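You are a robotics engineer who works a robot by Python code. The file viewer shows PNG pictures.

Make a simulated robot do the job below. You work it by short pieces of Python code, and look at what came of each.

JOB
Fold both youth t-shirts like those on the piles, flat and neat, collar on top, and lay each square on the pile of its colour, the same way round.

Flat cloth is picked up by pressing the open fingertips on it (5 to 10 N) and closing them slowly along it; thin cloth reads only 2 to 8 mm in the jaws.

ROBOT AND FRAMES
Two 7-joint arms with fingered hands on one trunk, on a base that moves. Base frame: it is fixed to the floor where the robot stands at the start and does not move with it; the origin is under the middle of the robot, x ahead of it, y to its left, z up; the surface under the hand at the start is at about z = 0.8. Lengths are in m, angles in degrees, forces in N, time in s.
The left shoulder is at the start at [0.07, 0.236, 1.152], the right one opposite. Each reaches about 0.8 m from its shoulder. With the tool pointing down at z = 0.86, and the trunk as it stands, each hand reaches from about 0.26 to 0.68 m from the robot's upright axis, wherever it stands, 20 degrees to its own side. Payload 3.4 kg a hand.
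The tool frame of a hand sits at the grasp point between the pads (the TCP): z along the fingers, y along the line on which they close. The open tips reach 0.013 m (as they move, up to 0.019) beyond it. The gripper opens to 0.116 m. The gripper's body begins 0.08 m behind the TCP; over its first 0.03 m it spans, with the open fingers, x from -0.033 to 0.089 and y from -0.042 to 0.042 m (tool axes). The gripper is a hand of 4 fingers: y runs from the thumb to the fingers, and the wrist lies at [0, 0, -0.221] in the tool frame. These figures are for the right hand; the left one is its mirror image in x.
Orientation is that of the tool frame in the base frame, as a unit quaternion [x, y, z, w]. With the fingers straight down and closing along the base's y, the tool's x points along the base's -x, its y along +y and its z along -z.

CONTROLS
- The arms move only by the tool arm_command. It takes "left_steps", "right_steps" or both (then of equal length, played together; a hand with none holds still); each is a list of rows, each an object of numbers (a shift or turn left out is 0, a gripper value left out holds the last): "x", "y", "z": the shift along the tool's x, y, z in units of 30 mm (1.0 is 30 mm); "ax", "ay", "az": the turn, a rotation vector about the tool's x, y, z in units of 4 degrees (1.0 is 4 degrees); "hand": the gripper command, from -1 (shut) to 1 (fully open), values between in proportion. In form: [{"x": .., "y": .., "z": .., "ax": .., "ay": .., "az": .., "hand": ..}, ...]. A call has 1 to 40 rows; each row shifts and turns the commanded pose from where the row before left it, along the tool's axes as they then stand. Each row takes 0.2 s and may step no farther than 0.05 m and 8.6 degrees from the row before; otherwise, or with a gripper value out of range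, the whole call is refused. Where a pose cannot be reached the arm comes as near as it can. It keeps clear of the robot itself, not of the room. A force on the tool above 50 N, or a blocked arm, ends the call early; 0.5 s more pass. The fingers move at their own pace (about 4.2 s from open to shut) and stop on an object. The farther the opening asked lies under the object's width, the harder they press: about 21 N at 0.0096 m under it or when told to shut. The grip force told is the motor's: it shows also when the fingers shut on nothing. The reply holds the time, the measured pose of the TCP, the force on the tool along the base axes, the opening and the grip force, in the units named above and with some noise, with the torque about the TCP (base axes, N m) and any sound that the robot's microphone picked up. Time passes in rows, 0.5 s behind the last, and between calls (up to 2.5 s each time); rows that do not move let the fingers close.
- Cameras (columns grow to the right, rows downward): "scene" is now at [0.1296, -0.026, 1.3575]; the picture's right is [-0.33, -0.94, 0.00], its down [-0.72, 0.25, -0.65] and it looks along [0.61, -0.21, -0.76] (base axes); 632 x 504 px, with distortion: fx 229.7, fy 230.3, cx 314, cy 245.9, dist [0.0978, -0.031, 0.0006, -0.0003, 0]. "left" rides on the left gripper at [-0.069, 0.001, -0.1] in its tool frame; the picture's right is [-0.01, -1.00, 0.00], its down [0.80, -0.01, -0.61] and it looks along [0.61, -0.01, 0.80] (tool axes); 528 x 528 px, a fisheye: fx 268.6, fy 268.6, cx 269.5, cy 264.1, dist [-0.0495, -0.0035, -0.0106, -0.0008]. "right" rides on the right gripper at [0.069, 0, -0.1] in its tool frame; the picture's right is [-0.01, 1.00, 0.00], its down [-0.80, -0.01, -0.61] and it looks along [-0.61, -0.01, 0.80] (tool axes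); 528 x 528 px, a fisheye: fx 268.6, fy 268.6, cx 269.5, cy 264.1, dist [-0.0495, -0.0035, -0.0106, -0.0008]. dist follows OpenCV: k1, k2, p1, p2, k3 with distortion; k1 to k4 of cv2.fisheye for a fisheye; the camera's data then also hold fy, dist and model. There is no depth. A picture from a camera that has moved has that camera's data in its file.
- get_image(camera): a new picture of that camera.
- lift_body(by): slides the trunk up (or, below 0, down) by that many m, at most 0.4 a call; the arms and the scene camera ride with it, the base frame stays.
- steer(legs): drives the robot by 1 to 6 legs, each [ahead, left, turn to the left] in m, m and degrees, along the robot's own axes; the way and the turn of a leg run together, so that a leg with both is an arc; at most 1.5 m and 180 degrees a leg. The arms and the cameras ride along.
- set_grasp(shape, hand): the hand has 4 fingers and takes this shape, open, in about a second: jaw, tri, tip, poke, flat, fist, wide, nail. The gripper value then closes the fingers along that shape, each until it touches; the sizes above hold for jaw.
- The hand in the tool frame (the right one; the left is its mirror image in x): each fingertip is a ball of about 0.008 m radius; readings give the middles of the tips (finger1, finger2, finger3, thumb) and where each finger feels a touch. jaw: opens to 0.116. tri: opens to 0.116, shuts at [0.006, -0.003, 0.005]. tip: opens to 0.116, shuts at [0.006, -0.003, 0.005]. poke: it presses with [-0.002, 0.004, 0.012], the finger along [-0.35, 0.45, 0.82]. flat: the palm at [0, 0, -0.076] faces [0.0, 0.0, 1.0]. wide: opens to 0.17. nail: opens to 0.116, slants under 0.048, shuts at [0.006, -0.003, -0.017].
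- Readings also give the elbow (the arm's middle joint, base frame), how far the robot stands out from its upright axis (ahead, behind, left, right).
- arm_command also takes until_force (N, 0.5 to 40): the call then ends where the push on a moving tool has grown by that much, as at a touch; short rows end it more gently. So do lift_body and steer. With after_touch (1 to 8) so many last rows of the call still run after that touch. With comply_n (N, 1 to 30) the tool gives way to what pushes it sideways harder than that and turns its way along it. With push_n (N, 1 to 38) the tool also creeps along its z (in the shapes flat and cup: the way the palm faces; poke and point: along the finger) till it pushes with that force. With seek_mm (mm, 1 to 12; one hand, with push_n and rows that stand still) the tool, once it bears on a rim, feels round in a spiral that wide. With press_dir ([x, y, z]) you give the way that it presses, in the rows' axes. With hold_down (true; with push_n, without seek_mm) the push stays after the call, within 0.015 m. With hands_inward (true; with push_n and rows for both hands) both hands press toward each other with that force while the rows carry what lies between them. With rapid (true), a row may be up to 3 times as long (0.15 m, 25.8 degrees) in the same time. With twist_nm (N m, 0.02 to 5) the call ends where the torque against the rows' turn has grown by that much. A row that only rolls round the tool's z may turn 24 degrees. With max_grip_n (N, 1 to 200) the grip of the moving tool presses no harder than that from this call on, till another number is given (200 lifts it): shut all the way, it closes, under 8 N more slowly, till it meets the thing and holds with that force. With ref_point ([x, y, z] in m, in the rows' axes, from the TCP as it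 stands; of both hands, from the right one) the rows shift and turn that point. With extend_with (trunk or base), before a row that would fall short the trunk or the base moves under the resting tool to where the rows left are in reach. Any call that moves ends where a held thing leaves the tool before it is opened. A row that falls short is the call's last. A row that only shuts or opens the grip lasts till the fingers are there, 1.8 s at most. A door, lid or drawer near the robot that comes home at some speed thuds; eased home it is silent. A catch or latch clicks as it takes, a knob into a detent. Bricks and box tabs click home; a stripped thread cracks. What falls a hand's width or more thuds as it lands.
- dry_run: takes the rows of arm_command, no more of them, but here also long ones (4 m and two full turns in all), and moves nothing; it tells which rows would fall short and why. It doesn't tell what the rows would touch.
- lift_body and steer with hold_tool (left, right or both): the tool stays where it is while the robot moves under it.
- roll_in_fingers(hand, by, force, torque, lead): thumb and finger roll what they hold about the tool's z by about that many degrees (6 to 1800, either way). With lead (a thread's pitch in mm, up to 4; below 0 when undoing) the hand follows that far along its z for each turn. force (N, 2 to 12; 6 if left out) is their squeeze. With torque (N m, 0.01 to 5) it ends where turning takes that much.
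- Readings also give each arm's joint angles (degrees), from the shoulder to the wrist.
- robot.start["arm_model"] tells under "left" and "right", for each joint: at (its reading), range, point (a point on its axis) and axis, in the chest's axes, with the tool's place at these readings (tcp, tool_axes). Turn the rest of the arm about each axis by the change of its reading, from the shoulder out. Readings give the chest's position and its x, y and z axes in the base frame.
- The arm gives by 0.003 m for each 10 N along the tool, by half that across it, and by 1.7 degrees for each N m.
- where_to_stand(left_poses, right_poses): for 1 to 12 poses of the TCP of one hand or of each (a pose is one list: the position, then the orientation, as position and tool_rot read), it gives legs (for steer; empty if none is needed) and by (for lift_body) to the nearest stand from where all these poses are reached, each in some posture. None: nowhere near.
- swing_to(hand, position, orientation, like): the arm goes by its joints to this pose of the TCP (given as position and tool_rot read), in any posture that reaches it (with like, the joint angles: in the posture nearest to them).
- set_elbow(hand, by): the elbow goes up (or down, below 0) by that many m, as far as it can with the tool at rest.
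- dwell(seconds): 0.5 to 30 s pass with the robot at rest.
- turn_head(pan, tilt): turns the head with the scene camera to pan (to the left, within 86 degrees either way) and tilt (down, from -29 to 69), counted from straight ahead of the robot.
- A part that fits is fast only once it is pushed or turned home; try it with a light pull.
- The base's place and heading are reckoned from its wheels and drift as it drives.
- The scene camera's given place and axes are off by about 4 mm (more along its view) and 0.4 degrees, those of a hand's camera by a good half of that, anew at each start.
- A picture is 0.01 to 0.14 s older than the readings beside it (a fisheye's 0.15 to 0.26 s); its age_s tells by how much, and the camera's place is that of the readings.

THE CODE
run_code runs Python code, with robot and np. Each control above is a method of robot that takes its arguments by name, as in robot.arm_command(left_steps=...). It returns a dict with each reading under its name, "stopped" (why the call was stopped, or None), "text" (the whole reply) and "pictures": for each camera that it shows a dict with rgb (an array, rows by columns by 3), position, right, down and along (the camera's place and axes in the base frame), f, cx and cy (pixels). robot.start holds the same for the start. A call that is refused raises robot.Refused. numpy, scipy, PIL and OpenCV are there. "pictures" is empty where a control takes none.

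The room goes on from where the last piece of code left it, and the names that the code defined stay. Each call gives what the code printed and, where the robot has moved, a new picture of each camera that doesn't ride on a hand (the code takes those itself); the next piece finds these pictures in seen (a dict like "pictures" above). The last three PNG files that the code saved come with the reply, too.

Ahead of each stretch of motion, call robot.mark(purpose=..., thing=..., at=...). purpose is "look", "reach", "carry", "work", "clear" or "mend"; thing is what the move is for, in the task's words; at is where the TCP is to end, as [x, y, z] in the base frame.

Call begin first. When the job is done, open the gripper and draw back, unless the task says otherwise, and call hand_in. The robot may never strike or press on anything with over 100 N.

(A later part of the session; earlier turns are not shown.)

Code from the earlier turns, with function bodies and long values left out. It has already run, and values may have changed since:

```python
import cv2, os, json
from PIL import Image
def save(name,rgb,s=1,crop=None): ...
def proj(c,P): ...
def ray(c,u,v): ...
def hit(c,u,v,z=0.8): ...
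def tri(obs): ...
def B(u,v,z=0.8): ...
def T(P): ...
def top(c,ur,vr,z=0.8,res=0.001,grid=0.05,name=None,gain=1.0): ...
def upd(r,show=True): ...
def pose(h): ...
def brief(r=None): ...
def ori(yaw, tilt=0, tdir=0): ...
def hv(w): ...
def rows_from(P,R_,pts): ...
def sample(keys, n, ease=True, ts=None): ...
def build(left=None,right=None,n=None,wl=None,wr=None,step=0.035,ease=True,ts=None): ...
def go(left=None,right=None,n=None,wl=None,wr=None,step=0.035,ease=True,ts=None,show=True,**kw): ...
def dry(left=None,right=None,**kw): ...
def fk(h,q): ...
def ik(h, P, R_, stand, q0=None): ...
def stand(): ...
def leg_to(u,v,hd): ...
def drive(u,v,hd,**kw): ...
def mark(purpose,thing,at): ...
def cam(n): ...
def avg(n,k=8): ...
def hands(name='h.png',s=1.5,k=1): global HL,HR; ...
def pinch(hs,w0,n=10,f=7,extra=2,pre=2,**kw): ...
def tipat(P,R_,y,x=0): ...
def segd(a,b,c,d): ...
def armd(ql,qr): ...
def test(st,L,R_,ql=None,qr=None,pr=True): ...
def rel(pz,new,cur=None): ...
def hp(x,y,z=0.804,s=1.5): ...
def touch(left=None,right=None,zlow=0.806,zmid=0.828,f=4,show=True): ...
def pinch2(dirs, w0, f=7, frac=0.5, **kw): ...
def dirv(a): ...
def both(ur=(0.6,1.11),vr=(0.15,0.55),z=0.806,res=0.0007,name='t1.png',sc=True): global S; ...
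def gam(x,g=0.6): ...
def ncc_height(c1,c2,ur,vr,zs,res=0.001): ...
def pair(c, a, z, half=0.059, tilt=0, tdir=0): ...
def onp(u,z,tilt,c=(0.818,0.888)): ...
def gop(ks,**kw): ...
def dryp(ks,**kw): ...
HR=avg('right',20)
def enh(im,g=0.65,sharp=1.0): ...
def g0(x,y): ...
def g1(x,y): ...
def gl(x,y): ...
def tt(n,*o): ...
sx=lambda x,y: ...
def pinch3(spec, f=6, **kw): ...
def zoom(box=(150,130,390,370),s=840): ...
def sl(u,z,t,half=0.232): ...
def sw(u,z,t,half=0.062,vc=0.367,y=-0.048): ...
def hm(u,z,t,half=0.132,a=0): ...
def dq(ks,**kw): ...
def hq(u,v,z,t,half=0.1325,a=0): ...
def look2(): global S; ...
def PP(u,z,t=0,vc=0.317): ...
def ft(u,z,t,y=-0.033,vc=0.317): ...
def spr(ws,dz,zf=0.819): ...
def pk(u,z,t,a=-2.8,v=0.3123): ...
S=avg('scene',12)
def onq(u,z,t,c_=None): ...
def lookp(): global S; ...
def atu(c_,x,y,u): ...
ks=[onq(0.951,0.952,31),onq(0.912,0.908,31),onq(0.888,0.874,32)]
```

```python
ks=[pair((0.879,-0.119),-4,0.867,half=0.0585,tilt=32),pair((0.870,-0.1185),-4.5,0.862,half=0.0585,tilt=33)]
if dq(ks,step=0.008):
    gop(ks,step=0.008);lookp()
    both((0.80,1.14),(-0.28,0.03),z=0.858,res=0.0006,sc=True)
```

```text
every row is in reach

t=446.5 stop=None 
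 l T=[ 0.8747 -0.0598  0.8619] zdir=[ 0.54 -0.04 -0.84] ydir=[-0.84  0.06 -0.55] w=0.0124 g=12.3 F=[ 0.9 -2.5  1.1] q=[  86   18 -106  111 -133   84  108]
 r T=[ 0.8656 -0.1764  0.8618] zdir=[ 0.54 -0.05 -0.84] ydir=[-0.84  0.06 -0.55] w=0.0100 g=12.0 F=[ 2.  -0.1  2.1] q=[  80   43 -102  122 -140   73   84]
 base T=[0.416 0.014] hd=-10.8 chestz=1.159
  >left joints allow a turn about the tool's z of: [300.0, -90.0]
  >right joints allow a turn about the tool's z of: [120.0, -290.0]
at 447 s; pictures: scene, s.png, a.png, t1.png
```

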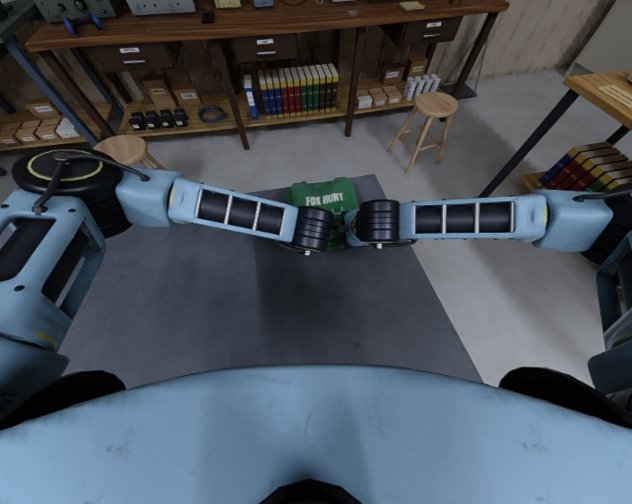

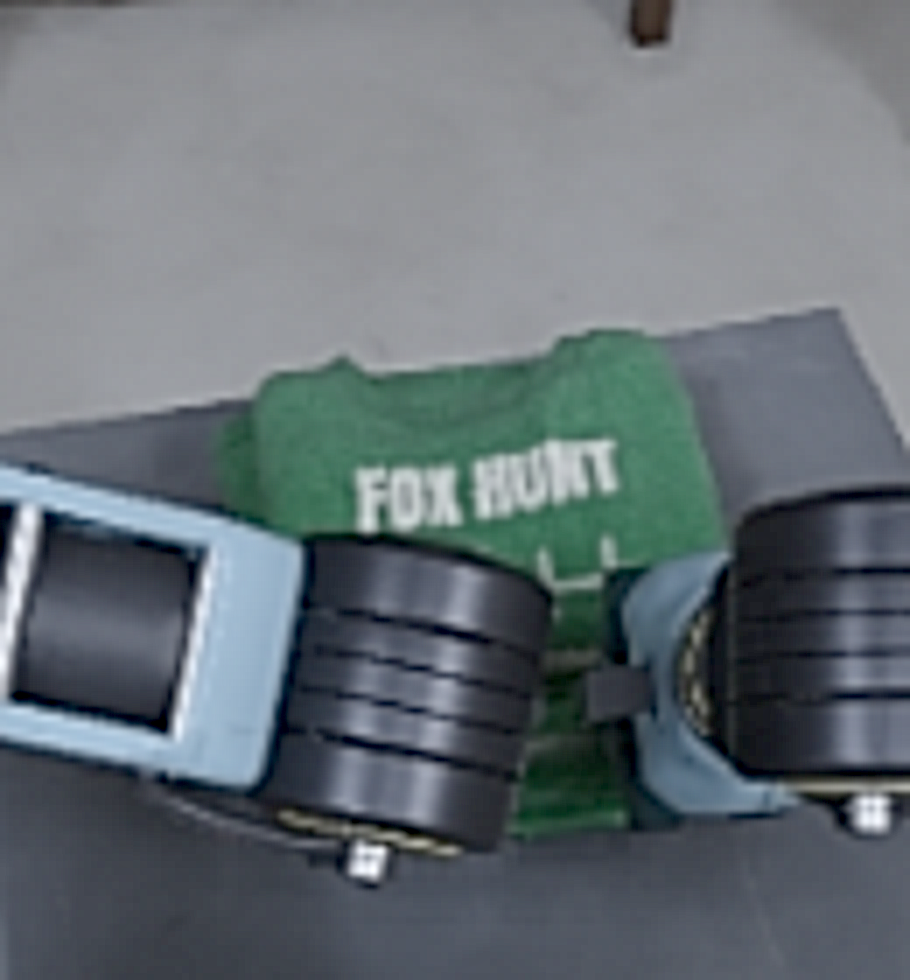

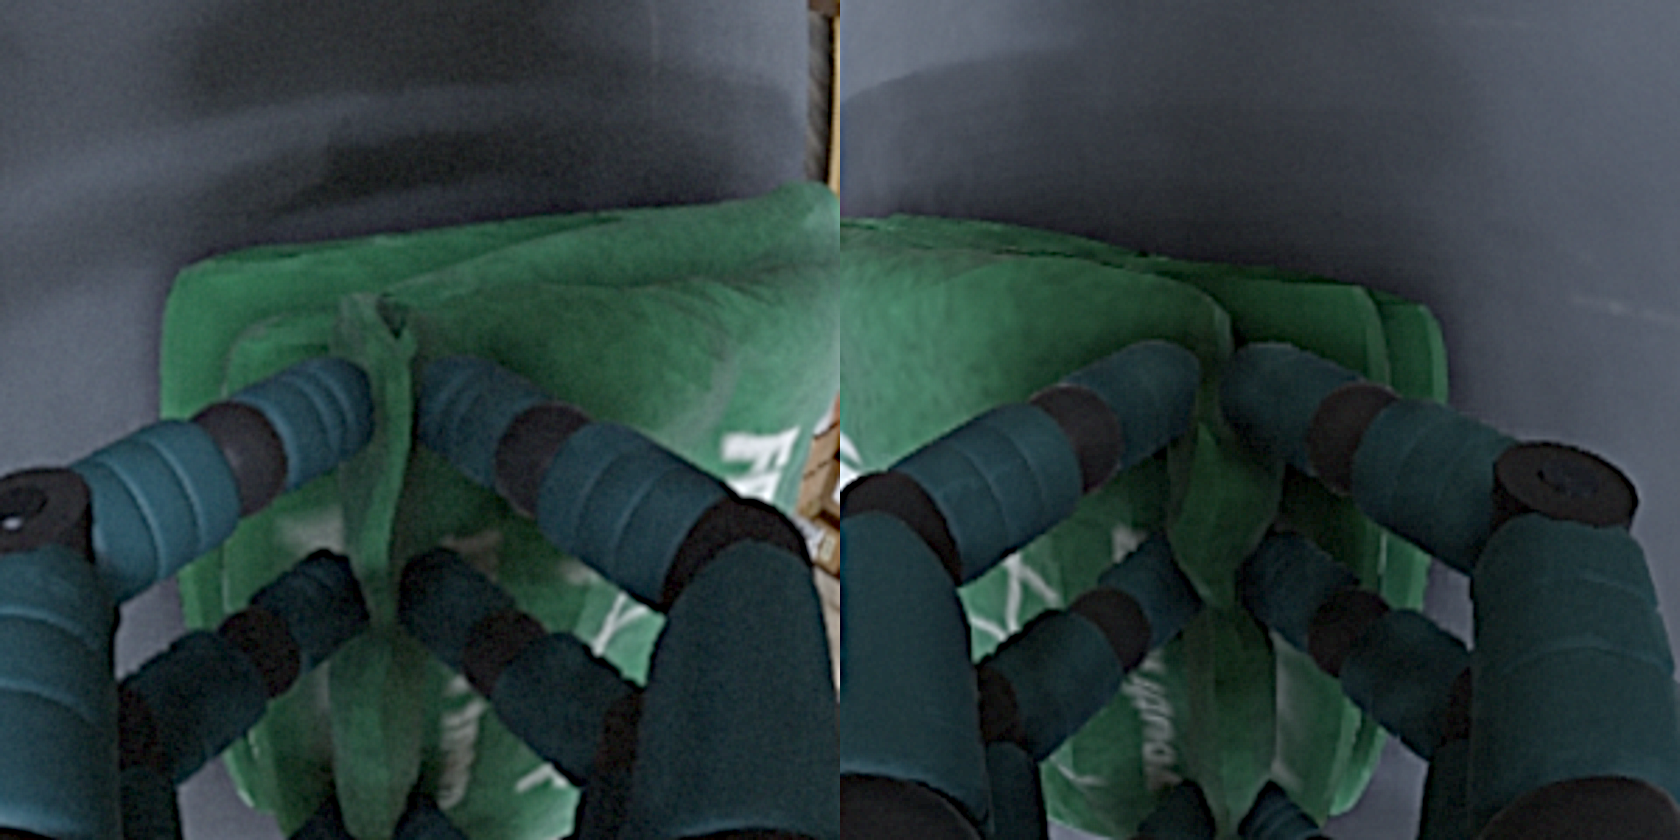

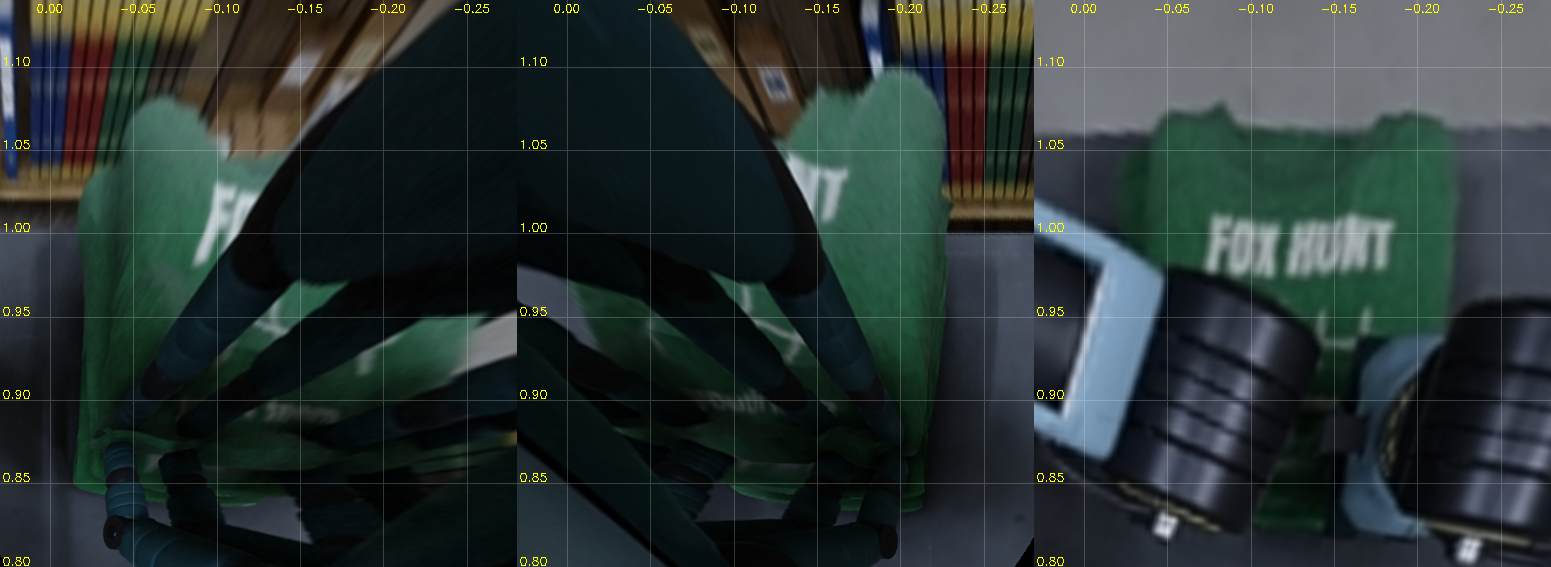

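```python
def pq(u,z,t): return pair((u,-0.1185-(u-0.87)*0.07),-4.5,z,half=0.0585,tilt=t)
ks=[pq(0.863,0.867,33),pq(0.834,0.877,30),pq(0.815,0.925,20)]
if dq(ks,n=14,ts=[0,6,10,14],ease=False):
    mark('clear','folded green t-shirt',ks[-1][0][0])
    gop(ks,n=14,ts=[0,6,10,14],ease=False,wl=0.04,wr=0.04);lookp()
    both((0.80,1.14),(-0.28,0.03),z=0.858,res=0.0006,sc=True)
```

```text
every row is in reach

t=450.7 stop=None 
 l T=[ 0.8202 -0.0561  0.9242] zdir=[ 0.35 -0.03 -0.94] ydir=[-0.93  0.08 -0.35] w=0.0400 g=0.0 F=[ 0.2 -1.3 -0.5] q=[  92   20  -95  117 -110   90  104]
 r T=[ 0.8108 -0.1723  0.9245] zdir=[ 0.34 -0.02 -0.94] ydir=[-0.94  0.08 -0.34] w=0.0394 g=0.0 F=[ 1.1 -0.1  0.7] q=[  89   46  -93  129 -113   83   79]
 base T=[0.416 0.014] hd=-10.8 chestz=1.153
  >left joints allow a turn about the tool's z of: [280.0, -80.0]
  >right joints allow a turn about the tool's z of: [100.0, -260.0]
at 451 s; pictures: scene, s.png, a.png, t1.png
```

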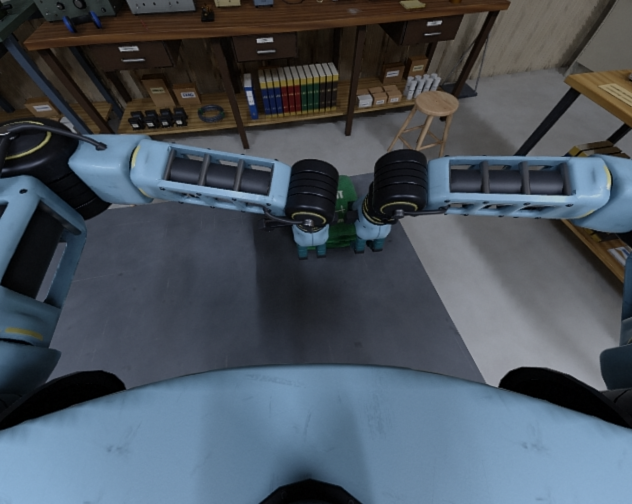

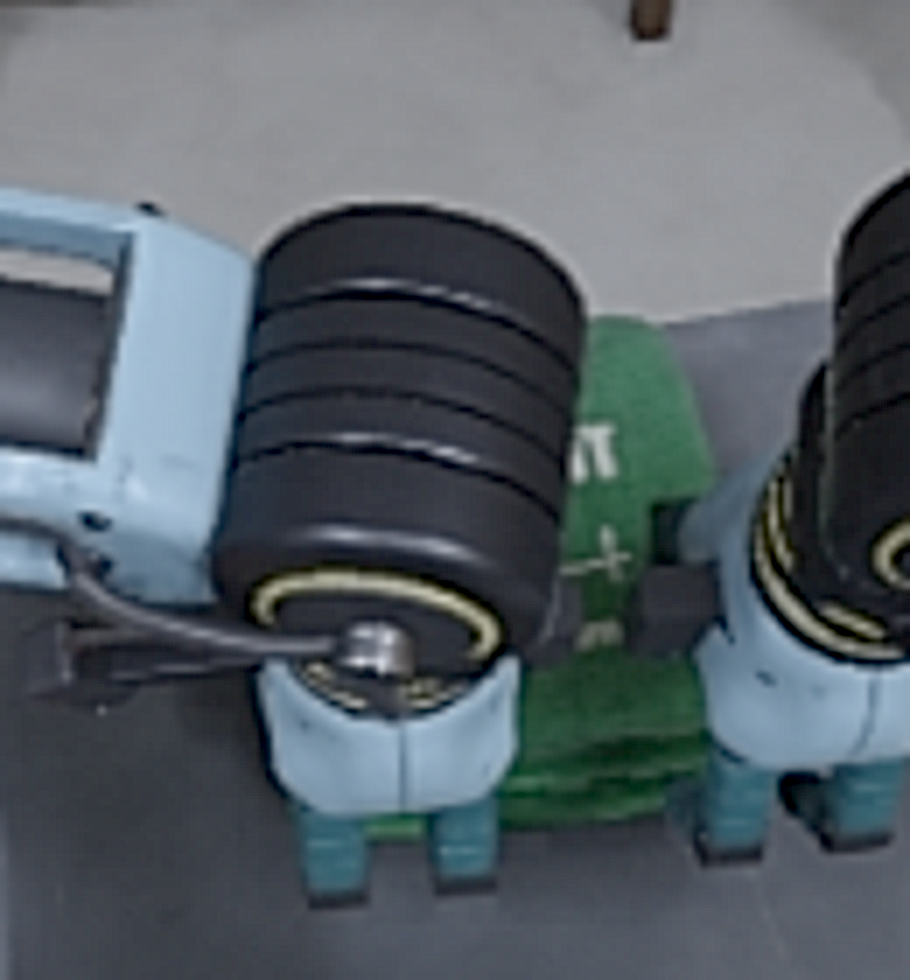

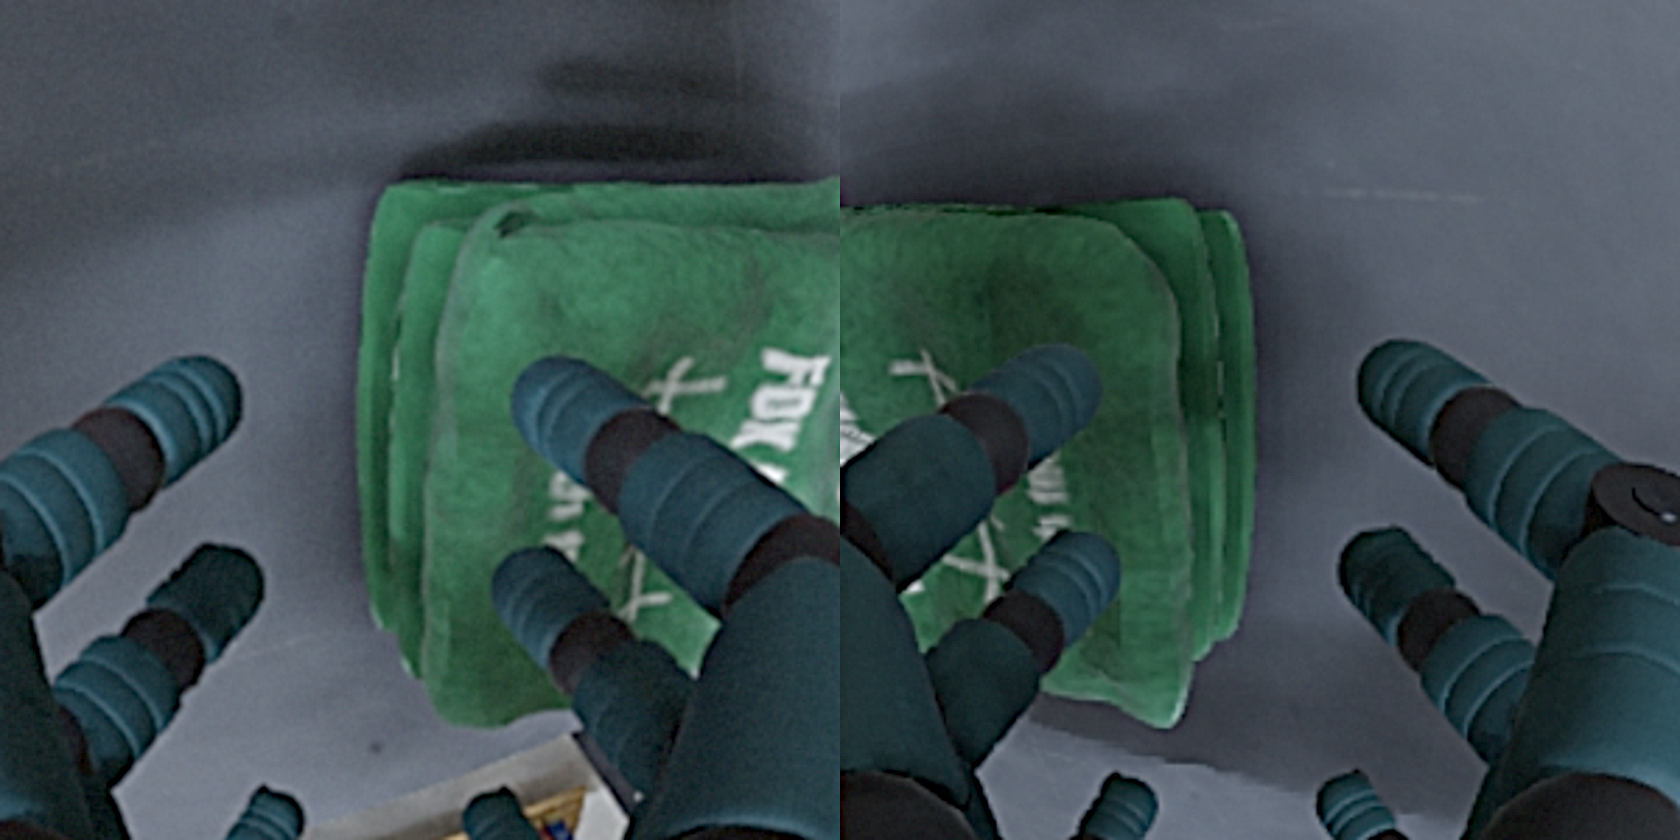

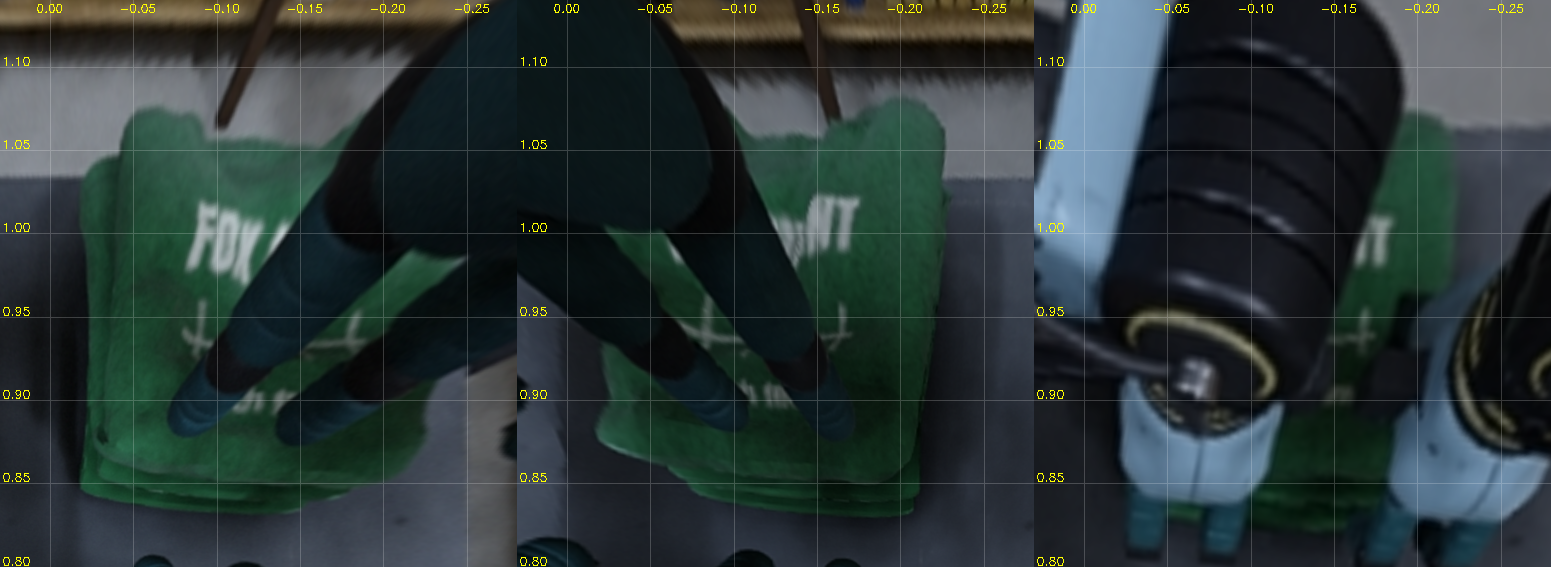

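```python
Ra=ori(176.5)
kl=[(B(0.89,-0.005,0.945),ori(176,10)),(B(0.995,0.03,0.915),Ra)]
kr=[(B(0.885,-0.235,0.945),ori(176,10)),(B(0.975,-0.28,0.915),ori(176.5,3))]
d=dry(left=kl,right=kr,step=0.035)
if 'every row' in d['text']:
    mark('reach','folded green t-shirt (square its sides)',B(1.0,0.012,0.84))
    go(left=kl,right=kr,step=0.035,wl=0.05,wr=0.05)
    hands(k=6);both((0.80,1.14),(-0.28,0.03),z=0.858,res=0.0006,sc=True);zoom((90,110,450,470))
    Image.fromarray(enh(Image.fromarray(S['rgb']).crop((265,160,385,260)).resize((1200,1000),Image.BICUBIC))).save('s.png')
```

```text
7 rows: every row is in reach
left fingertips at the last pose, as now bent (base frame): [[0.927, -0.279, 0.911], [0.913, -0.314, 0.91], [0.964, -0.336, 0.91], [0.979, -0.301, 0.91]]
right fingertips at the last pose, as now bent (base frame): [[0.79, -0.6, 0.909], [0.805, -0.565, 0.91], [0.856, -0.587, 0.911], [0.841, -0.622, 0.911]]
t=452.6 stop=None 
 l T=[0.9938 0.0312 0.9144] zdir=[-0.01 -0.01 -1.  ] ydir=[-1.    0.06  0.01] w=0.0494 g=0.0 F=[-0.3 -0.1  0.1] q=[ 88  25 -90  71 -91  89  54]
 r T=[ 0.9749 -0.2795  0.9148] zdir=[ 0.05  0.   -1.  ] ydir=[-1.    0.06 -0.05] w=0.0494 g=0.0 F=[ 0.8 -0.8  0.4] q=[ 88  27 -89  63 -93  86  28]
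 base T=[0.416 0.014] hd=-10.8 chestz=1.153
  >left joints allow a turn about the tool's z of: [220.0, -120.0]
  >right joints allow a turn about the tool's z of: [140.0, -190.0]
at 453 s; pictures: scene, t1.png, a.png, s.png
```

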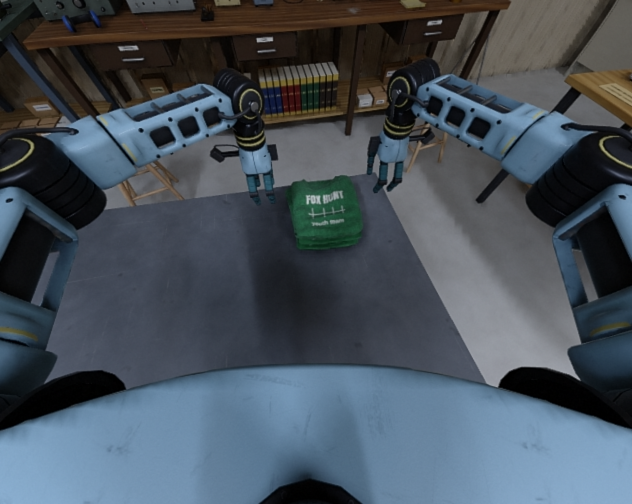

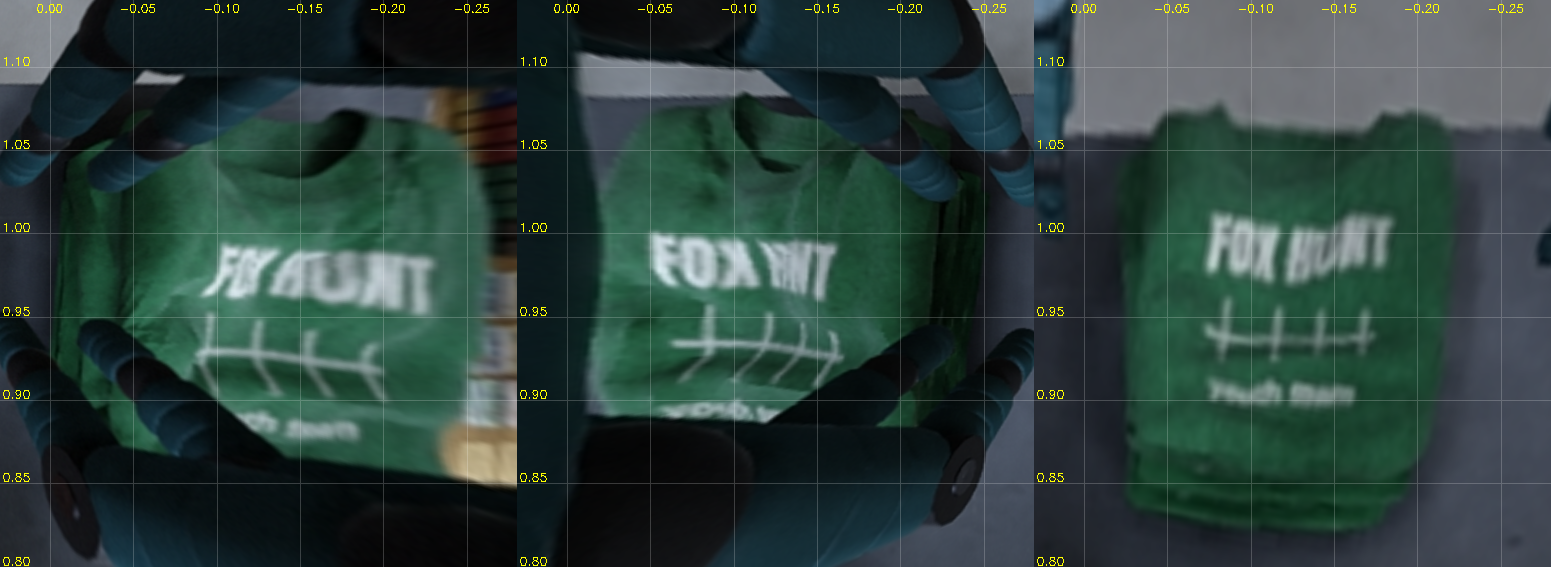

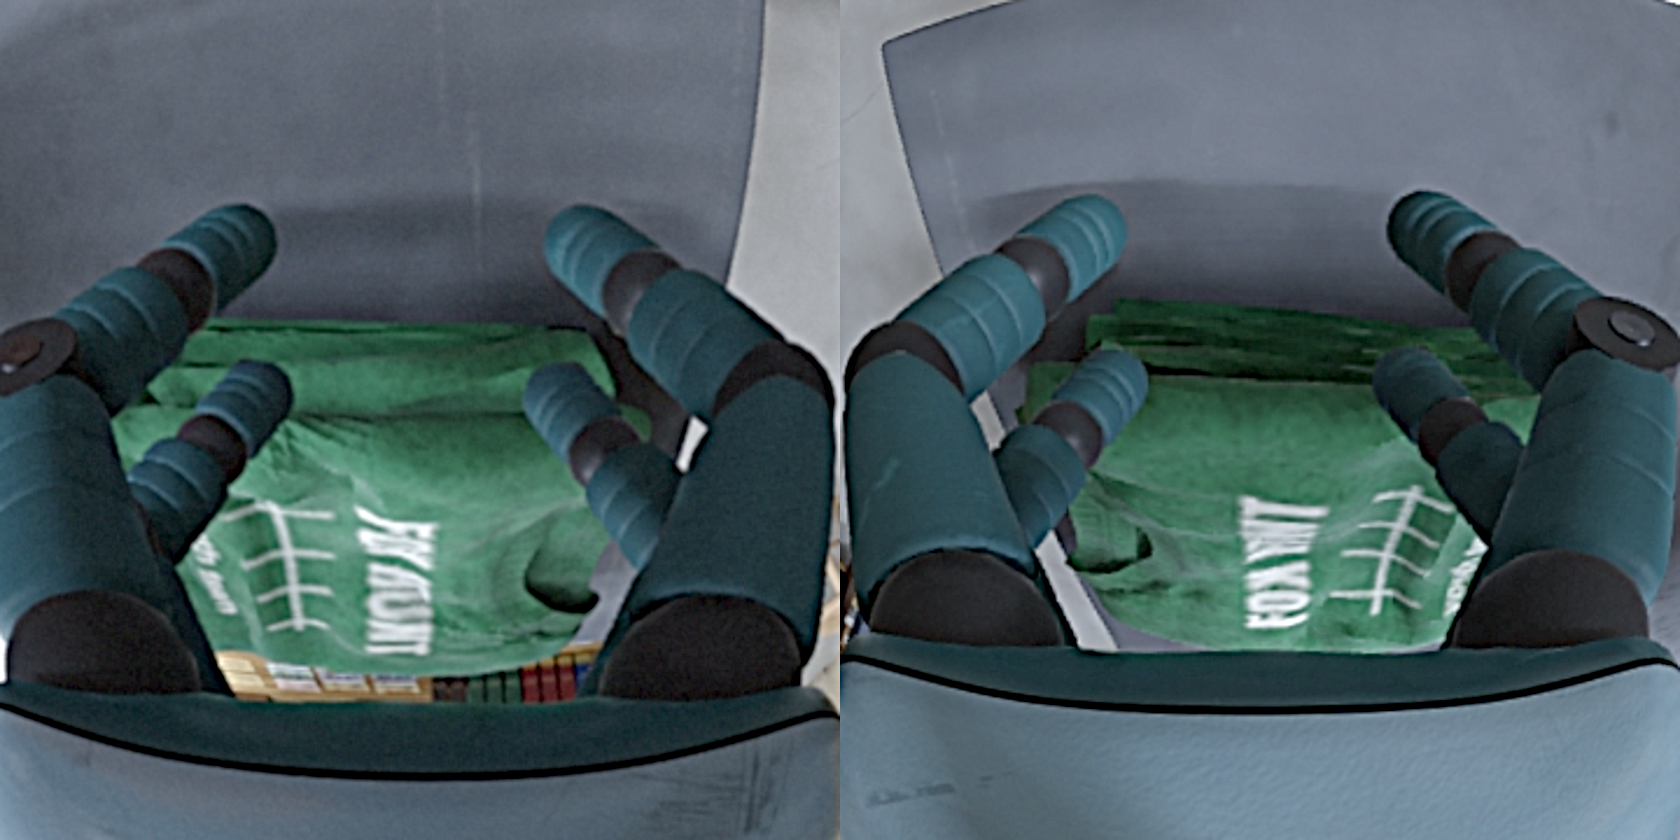

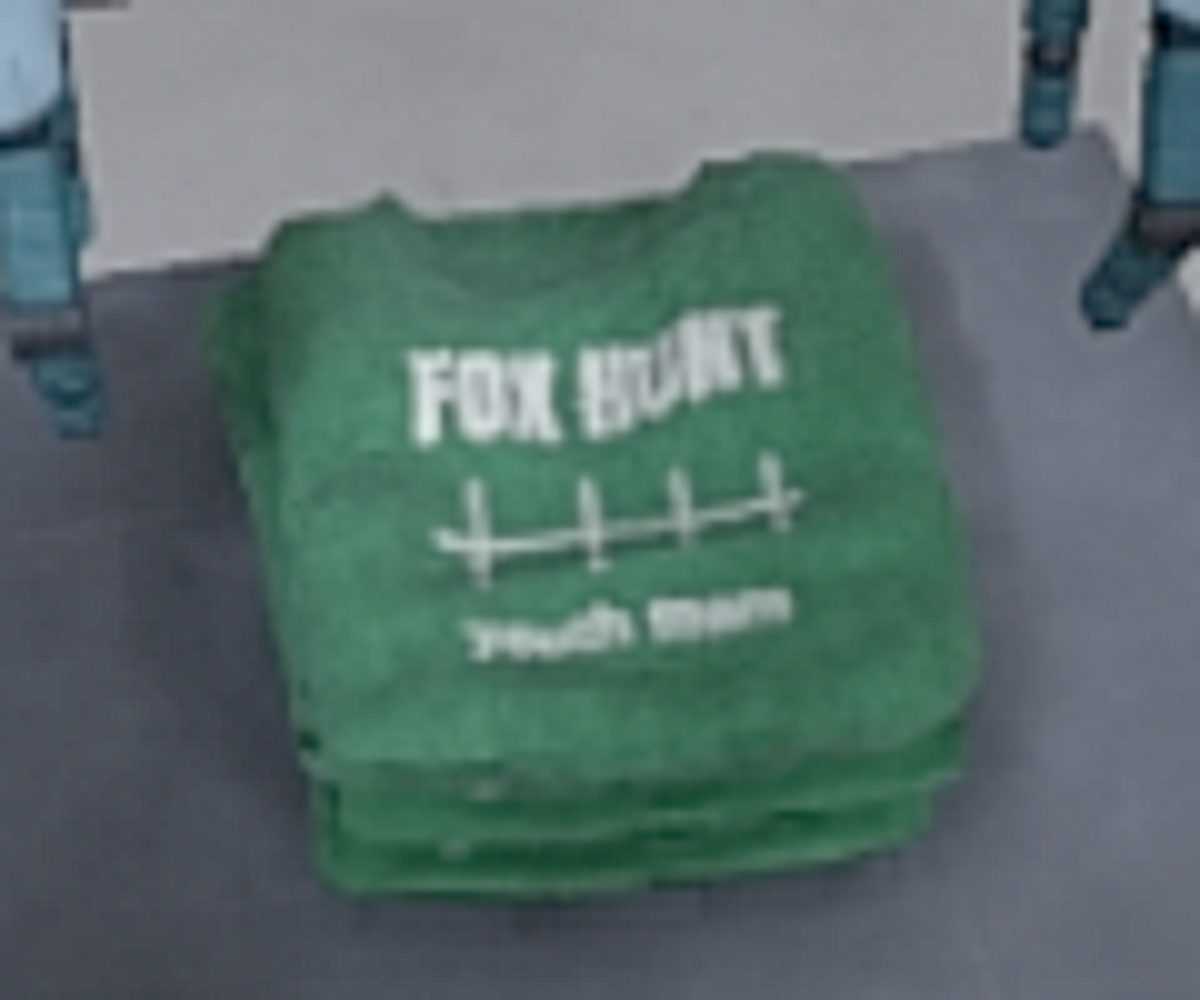

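```python
def zmap(pts,half=(0.017,0.013),zs=np.arange(0.84,0.895,0.001),cs=None):
    c1,c2=cs or (HL,HR);out=[]
    for (u,v) in pts:
        best=(-1,0,0)
        for z in zs:
            a=top(c1,(u-half[0],u+half[0]),(v-half[1],v+half[1]),z=z,res=0.001,grid=0)[...,0].astype(np.float32)
            b=top(c2,(u-half[0]-0.008,u+half[0]+0.008),(v-half[1],v+half[1]),z=z,res=0.001,grid=0)[...,0].astype(np.float32)
            w=min(a.shape[1],b.shape[1]);m=cv2.matchTemplate(b[:,:w],a[:,:w],cv2.TM_CCOEFF_NORMED)
            if m.max()>best[0]: best=(float(m.max()),z,int(m.argmax())-8)
        out.append((u,v,round(best[1],3),round(best[0],2),best[2]))
    return out
PTS=[(0.985,-0.075),(0.982,-0.105),(0.98,-0.135),(0.98,-0.172),(0.932,-0.088),(0.93,-0.12),(0.928,-0.148),(0.925,-0.17)]
for o in zmap(PTS): print(o)
ims=[np.hstack([top(HL,(0.85,1.1),(-0.25,0.0),z=z,res=0.0008),top(HR,(0.85,1.1),(-0.25,0.0),z=z,res=0.0008)]) for z in(0.845,0.865,0.875)]
Image.fromarray(enh(np.vstack(ims))).resize((940,1410)).save('t1.png')
a=Image.fromarray(HL['rgb']).crop((140,220,380,420)).resize((960,800),Image.BICUBIC)
b=Image.fromarray(HR['rgb']).crop((160,210,400,410)).resize((960,800),Image.BICUBIC)
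Image.fromarray(enh(np.hstack([a,b]),g=0.55)).save('a.png')
```

```text
(0.985, -0.075, np.float64(0.874), 0.76, -3)
(0.982, -0.105, np.float64(0.87), 0.74, -3)
(0.98, -0.135, np.float64(0.891), 0.83, -2)
(0.98, -0.172, np.float64(0.879), 0.85, -3)
(0.932, -0.088, np.float64(0.861), 0.71, -5)
(0.93, -0.12, np.float64(0.859), 0.84, -4)
(0.928, -0.148, np.float64(0.869), 0.73, -6)
(0.925, -0.17, np.float64(0.868), 0.57, -5)
at 453 s; pictures: t1.png, a.png
```

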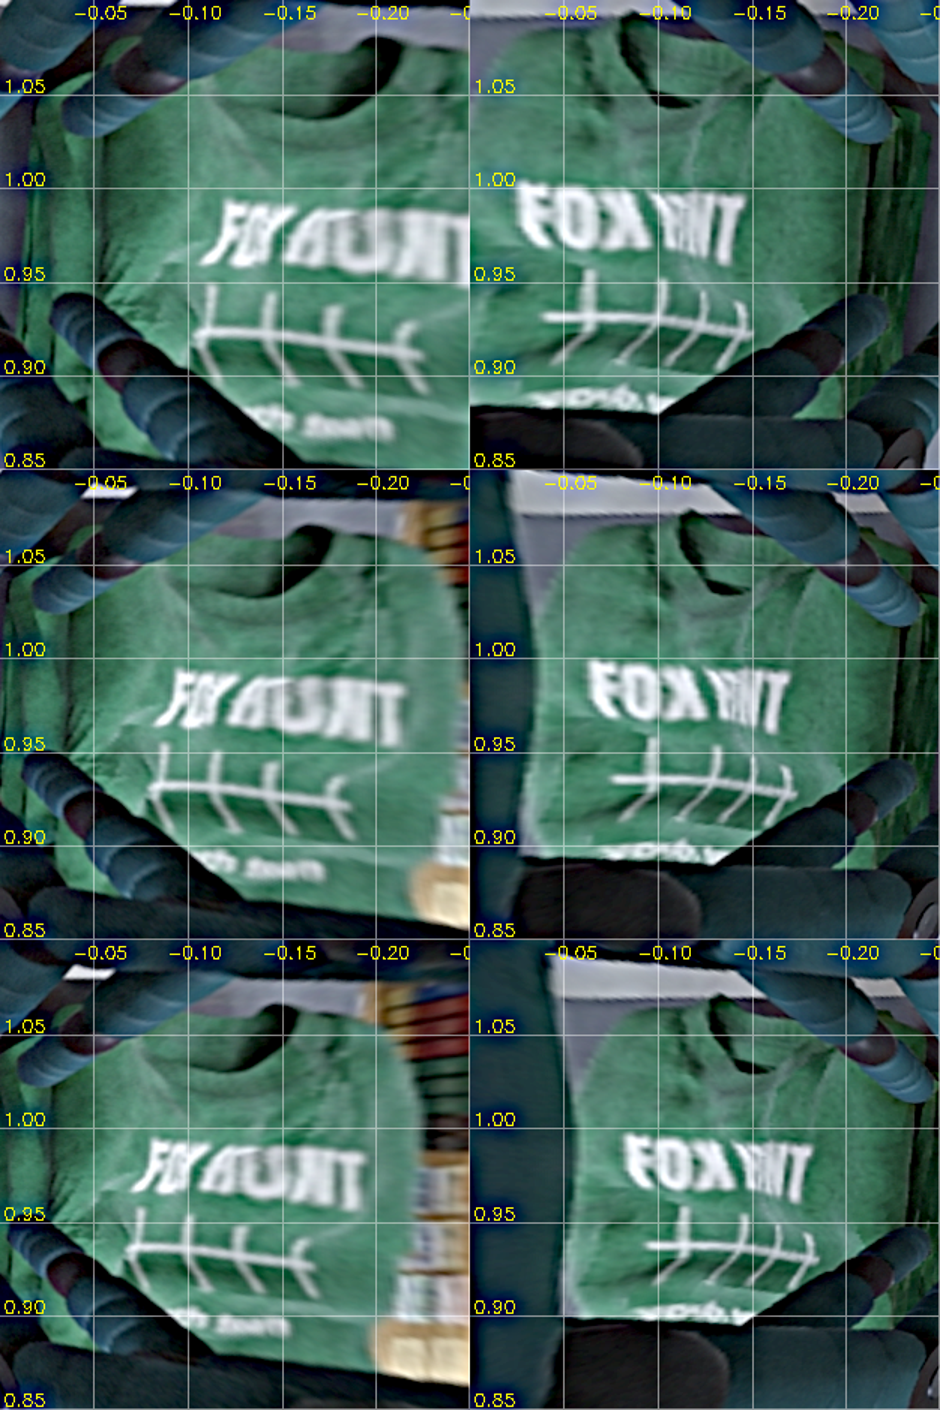

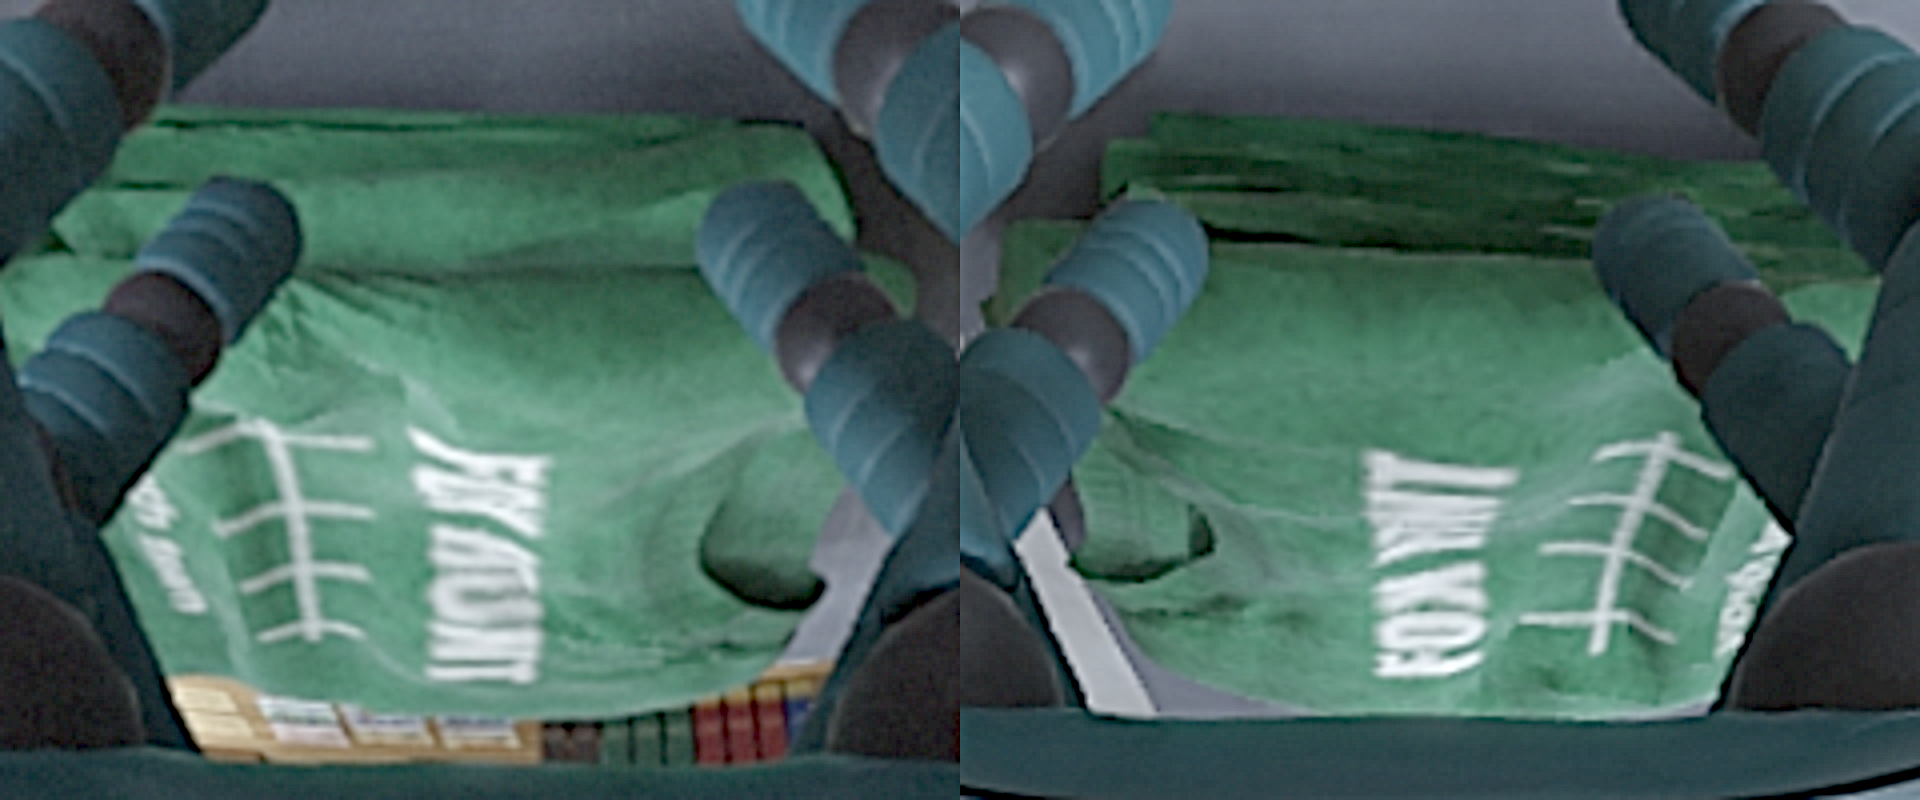

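```python
Ra=ori(176.5)
kl=[(B(1.002,0.019,0.865),Ra),(B(1.003,0.012,0.843),Ra),(B(1.002,-0.003,0.846),Ra),(B(1.001,-0.012,0.852),Ra)]
kr=[(B(0.99,-0.270,0.875),Ra),(B(0.994,-0.263,0.856),Ra),(B(0.994,-0.256,0.855),Ra),(B(0.995,-0.251,0.855),Ra)]
ts=[0,4,7,11,15]
d=dry(left=kl,right=kr,n=15,ts=ts,ease=False)
if 'every row' in d['text']:
    mark('work','folded green t-shirt (square its sides)',kl[-1][0])
    go(left=kl,right=kr,n=15,ts=ts,ease=False)
    hands(k=4);both((0.80,1.14),(-0.28,0.03),z=0.848,res=0.0006,sc=True);zoom((90,110,450,470))
```

```text
15 rows: every row is in reach
left fingertips at the last pose, as now bent (base frame): [[0.917, -0.321, 0.848], [0.901, -0.355, 0.847], [0.962, -0.381, 0.847], [0.976, -0.346, 0.847]]
right fingertips at the last pose, as now bent (base frame): [[0.814, -0.578, 0.85], [0.828, -0.543, 0.851], [0.889, -0.569, 0.85], [0.874, -0.604, 0.85]]
t=456.8 stop=None 
 l T=[ 1.0026 -0.0118  0.8511] zdir=[ 0.  0. -1.] ydir=[-1.    0.06 -0.  ] w=0.0494 g=0.0 F=[-0.1  0.4 -0.1] q=[ 82  14 -92  57 -95  83  52]
 r T=[ 0.9952 -0.251   0.8555] zdir=[ 0.   -0.01 -1.  ] ydir=[-1.    0.06 -0.  ] w=0.0494 g=0.1 F=[ 0.2 -1.2 -0.1] q=[ 82  14 -91  44 -94  83  23]
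 base T=[0.416 0.014] hd=-10.8 chestz=1.153
  >left joints allow a turn about the tool's z of: [220.0, -120.0]
  >right joints allow a turn about the tool's z of: [150.0, -190.0]
at 457 s; pictures: scene, h.png, t1.png, a.png
```

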